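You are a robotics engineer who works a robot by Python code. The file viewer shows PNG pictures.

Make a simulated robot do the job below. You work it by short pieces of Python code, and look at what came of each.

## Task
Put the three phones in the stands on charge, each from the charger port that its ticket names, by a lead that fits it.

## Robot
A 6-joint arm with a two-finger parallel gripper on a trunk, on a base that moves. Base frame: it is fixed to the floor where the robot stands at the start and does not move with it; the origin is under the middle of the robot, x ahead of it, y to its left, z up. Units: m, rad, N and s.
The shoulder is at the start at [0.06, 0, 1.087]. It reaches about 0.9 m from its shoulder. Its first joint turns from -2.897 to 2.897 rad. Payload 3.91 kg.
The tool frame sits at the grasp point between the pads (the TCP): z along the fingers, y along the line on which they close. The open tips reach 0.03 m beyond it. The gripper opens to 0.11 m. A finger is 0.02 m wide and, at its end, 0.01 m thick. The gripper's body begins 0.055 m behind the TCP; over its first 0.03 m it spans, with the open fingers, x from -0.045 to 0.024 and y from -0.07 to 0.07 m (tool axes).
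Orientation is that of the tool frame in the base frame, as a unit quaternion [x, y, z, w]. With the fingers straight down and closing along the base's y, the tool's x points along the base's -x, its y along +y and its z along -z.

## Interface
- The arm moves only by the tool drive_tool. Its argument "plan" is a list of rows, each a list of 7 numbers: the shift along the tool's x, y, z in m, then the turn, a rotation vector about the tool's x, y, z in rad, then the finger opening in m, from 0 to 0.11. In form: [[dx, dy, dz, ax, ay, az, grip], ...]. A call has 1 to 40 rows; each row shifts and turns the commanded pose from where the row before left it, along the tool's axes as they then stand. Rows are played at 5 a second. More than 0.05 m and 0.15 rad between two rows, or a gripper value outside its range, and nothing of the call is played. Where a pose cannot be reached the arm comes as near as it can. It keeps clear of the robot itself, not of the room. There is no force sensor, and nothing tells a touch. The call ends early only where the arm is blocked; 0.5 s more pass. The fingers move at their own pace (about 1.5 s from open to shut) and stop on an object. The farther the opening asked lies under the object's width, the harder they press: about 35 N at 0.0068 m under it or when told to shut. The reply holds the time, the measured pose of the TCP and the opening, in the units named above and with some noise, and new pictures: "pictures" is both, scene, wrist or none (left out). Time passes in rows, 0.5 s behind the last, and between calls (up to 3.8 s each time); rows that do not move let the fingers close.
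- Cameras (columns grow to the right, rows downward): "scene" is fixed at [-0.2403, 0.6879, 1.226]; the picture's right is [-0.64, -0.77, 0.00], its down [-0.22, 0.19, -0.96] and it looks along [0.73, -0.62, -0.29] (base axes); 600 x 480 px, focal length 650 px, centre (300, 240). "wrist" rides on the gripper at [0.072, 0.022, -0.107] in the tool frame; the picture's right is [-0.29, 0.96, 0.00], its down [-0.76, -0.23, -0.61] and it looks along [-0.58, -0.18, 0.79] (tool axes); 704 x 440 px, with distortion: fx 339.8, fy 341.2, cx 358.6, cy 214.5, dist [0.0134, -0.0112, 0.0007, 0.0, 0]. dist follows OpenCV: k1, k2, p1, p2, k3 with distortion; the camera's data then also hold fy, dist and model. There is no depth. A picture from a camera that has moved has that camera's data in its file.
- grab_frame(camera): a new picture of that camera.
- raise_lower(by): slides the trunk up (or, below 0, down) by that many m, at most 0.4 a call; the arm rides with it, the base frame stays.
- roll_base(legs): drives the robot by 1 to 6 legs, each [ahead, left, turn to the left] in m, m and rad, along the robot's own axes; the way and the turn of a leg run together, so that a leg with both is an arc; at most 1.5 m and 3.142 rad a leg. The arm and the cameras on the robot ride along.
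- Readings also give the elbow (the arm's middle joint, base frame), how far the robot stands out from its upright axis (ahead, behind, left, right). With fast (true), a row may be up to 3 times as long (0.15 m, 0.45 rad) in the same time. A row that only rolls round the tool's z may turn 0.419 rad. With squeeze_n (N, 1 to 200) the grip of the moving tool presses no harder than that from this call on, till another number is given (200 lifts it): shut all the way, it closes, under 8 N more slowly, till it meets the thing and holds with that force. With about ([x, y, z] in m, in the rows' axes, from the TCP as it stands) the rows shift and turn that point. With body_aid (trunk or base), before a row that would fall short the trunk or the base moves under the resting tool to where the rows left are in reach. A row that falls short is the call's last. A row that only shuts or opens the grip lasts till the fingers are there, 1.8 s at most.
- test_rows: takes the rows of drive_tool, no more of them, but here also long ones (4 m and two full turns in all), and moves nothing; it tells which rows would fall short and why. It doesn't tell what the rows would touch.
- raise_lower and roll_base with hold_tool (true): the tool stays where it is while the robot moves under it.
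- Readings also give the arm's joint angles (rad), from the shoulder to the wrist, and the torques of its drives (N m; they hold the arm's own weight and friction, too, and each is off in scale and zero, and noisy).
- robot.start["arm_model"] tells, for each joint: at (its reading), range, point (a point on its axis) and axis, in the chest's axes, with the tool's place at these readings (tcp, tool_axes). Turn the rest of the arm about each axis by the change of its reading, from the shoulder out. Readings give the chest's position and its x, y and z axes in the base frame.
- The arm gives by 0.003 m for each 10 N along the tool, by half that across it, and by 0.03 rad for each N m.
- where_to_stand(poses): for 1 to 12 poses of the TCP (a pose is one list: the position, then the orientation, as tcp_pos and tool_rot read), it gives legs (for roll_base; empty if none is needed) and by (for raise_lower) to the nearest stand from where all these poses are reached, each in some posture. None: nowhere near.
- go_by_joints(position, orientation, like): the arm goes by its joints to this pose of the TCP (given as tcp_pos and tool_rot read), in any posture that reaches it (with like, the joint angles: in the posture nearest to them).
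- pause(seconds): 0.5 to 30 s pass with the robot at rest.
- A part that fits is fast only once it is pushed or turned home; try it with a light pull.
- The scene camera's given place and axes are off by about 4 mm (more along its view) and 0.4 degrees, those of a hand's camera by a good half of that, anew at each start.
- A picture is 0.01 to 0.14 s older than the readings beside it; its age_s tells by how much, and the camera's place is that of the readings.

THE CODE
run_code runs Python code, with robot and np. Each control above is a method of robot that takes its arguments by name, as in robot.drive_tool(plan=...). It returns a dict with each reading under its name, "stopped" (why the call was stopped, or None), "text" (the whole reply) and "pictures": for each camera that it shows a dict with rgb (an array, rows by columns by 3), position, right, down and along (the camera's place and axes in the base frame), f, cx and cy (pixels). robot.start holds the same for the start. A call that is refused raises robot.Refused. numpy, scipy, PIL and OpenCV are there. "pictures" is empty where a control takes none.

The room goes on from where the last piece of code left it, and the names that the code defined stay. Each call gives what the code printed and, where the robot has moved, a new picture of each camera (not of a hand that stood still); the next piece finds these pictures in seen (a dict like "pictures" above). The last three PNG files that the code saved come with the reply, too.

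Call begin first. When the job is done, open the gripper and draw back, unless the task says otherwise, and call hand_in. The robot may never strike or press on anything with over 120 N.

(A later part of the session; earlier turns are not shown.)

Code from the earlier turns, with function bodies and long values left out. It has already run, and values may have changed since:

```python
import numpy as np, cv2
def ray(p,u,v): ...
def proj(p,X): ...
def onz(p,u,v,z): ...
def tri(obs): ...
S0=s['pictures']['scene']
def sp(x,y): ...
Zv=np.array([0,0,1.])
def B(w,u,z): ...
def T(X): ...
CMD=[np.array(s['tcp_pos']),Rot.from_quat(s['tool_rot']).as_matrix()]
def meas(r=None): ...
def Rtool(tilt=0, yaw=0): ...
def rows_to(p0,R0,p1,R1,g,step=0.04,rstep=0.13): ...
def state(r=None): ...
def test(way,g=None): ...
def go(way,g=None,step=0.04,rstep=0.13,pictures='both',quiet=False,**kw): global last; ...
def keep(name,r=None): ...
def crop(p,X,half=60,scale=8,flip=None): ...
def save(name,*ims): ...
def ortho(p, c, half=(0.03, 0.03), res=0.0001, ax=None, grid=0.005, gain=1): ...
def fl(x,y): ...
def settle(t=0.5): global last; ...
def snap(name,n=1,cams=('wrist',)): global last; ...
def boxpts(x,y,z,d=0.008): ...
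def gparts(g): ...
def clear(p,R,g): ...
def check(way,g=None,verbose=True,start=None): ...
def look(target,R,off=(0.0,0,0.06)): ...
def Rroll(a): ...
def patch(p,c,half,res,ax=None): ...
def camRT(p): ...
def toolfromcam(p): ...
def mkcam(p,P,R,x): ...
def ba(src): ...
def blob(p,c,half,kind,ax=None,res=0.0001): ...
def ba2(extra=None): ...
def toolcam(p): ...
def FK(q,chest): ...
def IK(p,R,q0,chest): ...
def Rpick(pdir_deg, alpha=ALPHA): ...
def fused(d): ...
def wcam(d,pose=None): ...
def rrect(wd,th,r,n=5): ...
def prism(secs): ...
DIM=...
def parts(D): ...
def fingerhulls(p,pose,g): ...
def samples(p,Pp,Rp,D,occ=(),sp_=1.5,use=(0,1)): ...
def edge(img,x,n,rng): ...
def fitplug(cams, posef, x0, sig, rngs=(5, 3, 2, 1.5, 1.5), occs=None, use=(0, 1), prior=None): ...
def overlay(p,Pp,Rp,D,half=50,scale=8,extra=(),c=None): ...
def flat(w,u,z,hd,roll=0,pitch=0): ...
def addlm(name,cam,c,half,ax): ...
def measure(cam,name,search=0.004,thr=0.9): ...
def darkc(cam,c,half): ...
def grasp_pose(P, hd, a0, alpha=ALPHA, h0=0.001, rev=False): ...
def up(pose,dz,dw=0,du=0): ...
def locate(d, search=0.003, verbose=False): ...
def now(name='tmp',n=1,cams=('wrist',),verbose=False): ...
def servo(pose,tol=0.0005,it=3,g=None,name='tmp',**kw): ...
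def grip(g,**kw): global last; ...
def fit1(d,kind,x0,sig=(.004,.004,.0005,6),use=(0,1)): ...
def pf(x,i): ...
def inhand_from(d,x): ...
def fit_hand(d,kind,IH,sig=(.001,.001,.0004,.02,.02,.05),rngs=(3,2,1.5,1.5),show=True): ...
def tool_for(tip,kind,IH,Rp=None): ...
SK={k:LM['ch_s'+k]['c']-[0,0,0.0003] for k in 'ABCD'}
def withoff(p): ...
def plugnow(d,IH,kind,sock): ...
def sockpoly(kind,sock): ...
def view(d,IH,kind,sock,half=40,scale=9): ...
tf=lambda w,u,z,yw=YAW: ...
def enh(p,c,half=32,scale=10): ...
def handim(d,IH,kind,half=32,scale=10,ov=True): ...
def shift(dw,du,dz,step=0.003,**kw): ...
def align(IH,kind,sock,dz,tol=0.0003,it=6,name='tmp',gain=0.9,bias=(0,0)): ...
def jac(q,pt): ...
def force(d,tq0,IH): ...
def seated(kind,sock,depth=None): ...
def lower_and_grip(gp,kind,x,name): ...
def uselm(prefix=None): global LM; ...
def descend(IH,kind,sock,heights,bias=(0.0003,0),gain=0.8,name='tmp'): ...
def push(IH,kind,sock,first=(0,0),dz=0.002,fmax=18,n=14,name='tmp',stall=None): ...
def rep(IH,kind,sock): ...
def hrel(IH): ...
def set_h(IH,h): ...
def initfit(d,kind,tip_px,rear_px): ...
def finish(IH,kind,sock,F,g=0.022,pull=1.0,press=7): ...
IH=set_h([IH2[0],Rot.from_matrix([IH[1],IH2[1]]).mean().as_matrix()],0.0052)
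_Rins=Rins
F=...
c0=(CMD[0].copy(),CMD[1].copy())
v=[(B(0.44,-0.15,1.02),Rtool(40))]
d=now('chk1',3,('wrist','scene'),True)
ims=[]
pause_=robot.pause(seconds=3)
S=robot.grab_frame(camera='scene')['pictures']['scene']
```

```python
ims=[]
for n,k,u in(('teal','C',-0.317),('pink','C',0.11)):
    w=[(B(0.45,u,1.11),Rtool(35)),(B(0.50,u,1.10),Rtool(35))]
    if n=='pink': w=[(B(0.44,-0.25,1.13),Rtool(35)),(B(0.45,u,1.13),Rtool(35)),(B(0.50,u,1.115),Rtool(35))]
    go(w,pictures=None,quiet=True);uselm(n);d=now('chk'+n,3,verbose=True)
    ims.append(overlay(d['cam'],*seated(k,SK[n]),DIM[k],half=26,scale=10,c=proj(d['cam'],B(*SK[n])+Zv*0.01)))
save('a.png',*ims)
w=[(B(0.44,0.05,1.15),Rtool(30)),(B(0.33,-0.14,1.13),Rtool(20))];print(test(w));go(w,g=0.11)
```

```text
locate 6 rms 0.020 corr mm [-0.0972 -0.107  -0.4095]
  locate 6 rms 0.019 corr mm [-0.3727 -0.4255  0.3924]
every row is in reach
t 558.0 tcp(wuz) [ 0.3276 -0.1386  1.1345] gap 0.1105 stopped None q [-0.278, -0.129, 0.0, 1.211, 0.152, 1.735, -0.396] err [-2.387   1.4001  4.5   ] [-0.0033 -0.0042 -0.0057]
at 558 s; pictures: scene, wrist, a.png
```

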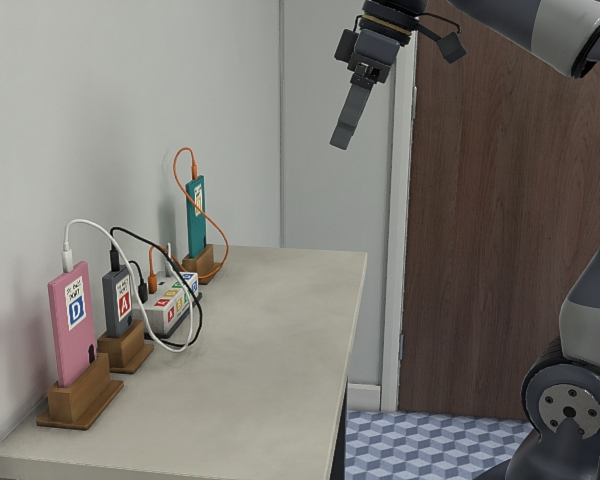

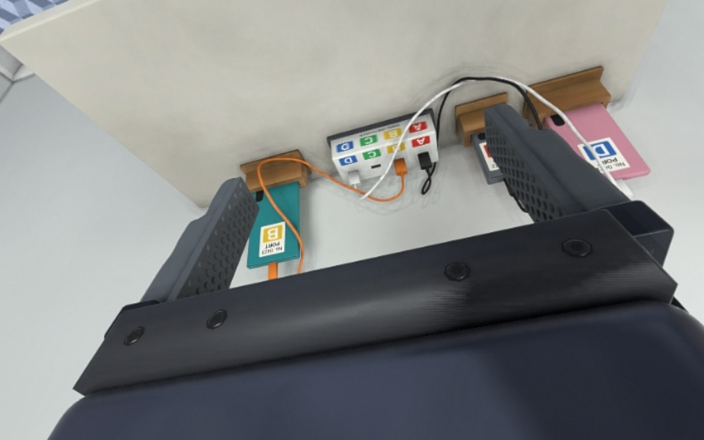

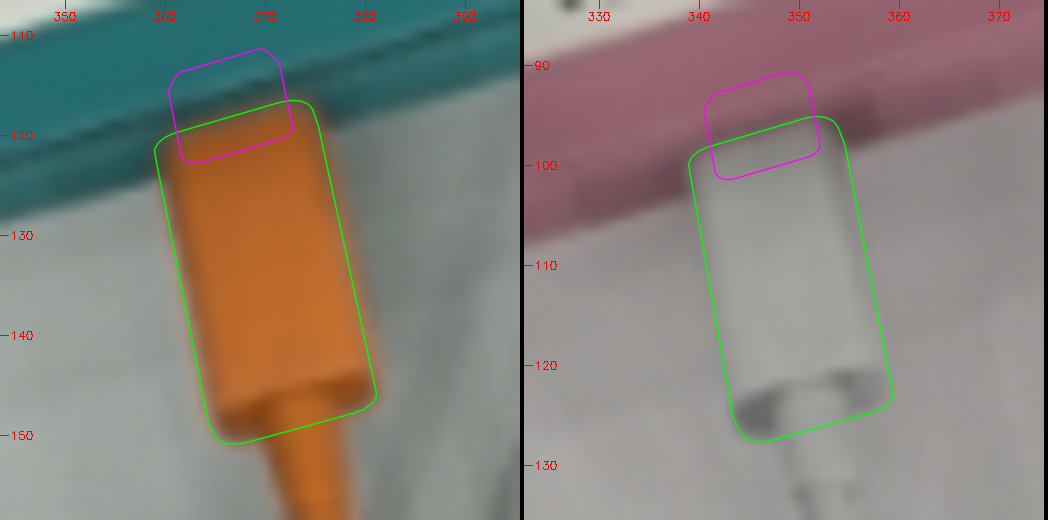

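```python
from PIL import Image
r=robot.pause(seconds=1.0)
print(r['text'])
for c in ['scene','wrist']:
    f=robot.grab_frame(camera=c)
    p=f['pictures'][c]
    im=Image.fromarray(np.asarray(p['rgb']).astype('uint8'))
    im=im.resize((im.width*2,im.height*2),Image.LANCZOS)
    im.save(f'final_{c}.png')
```

```text
time_s: 559.0
tcp_pos: [0.3388, 0.1125, 1.1339]
tool_rot: [-0.35, 0.92, 0.063, 0.164]
finger_gap: 0.1105
joint angles: [-0.278, -0.127, 0.0, 1.211, 0.154, 1.733, -0.398]
joint torques: [-0.49, -3.8, 1.56, -7.98, 0.16, -0.22, 0.05]
elbow: [-0.012, -0.0203, 1.1938]
trunk travel left (down, up): [-0.277, 0.313]
robot x, y, heading: [-0.0017, -0.0001, -0.002]
stands out: [0.397, 0.296, 0.296, 0.296]
chest position: [-0.0003, -0.0005, 0.8391]
chest axes: [[1.0, 0.0, 0.0001], [0.0, 1.0, -0.0005], [-0.0001, 0.0005, 1.0]]
at 559 s; pictures: scene, wrist, final_scene.png, final_wrist.png
```

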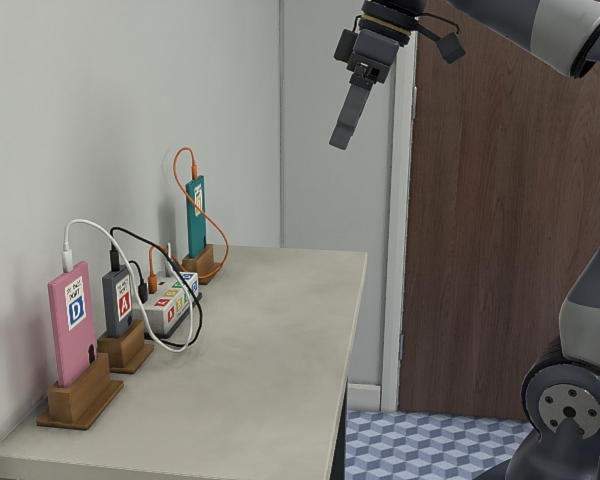

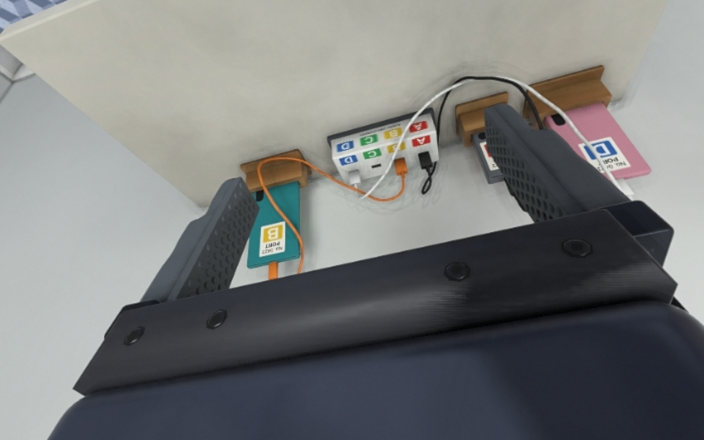

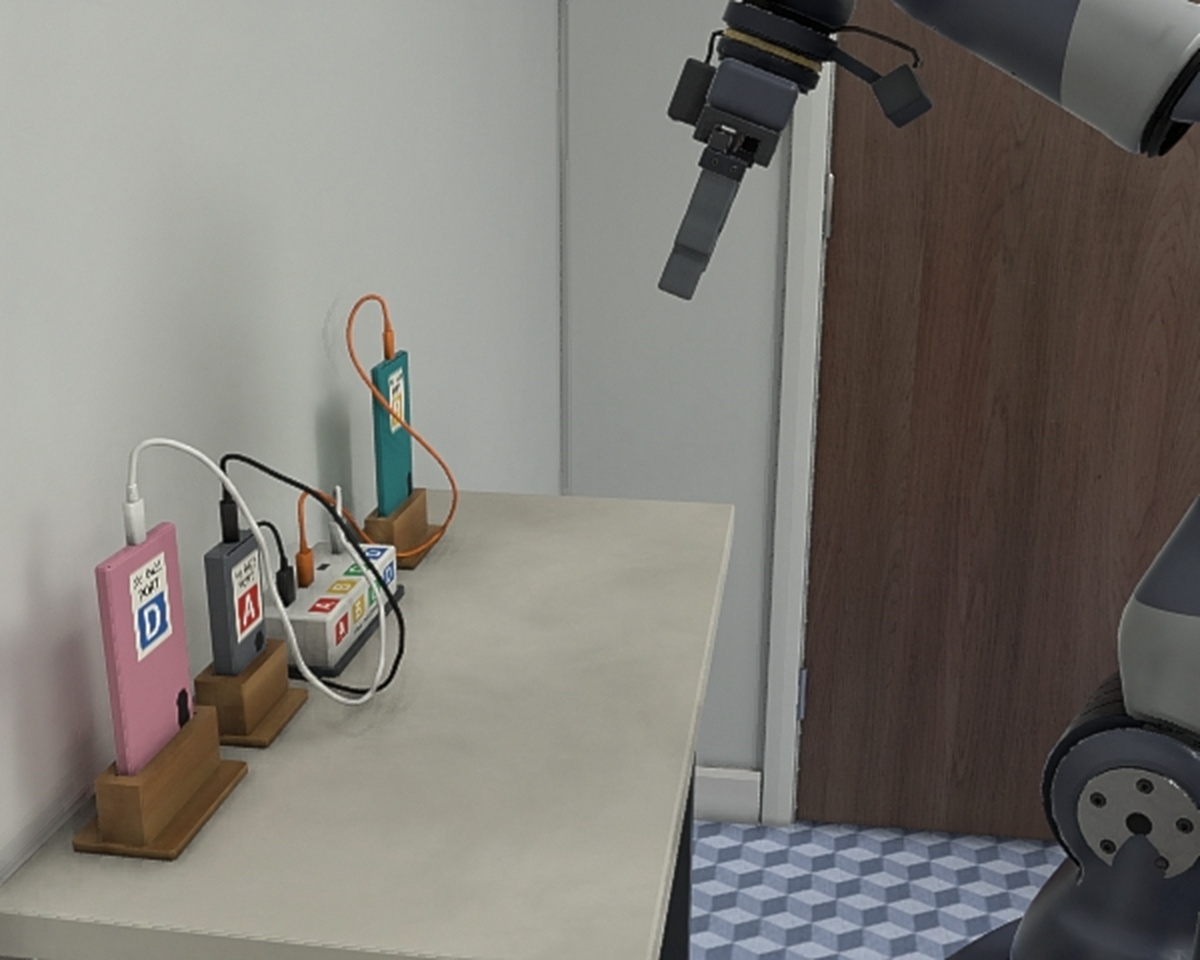

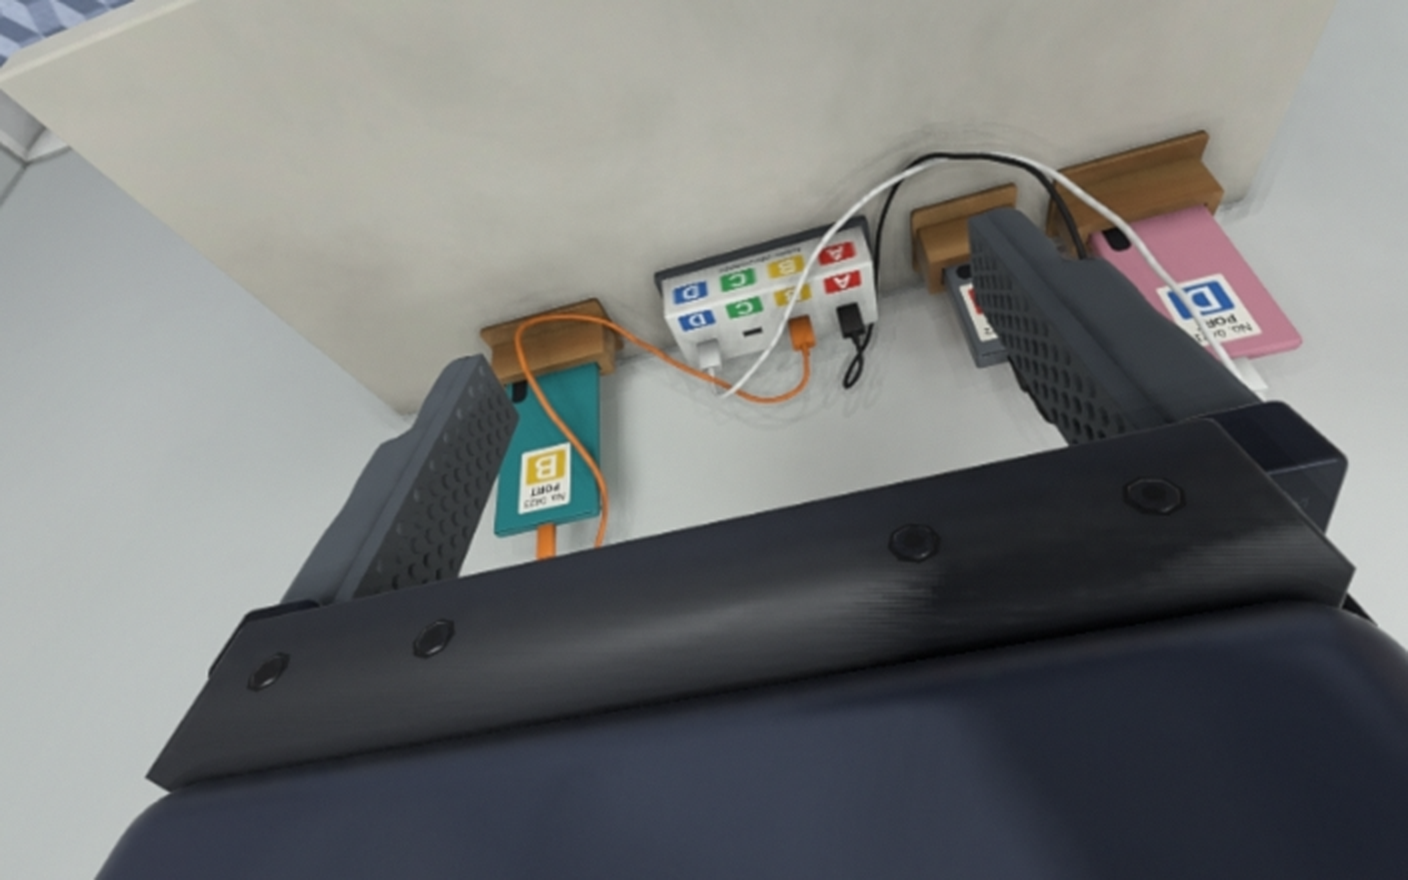

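Request:
hand_in()

```text
Handed in.
```

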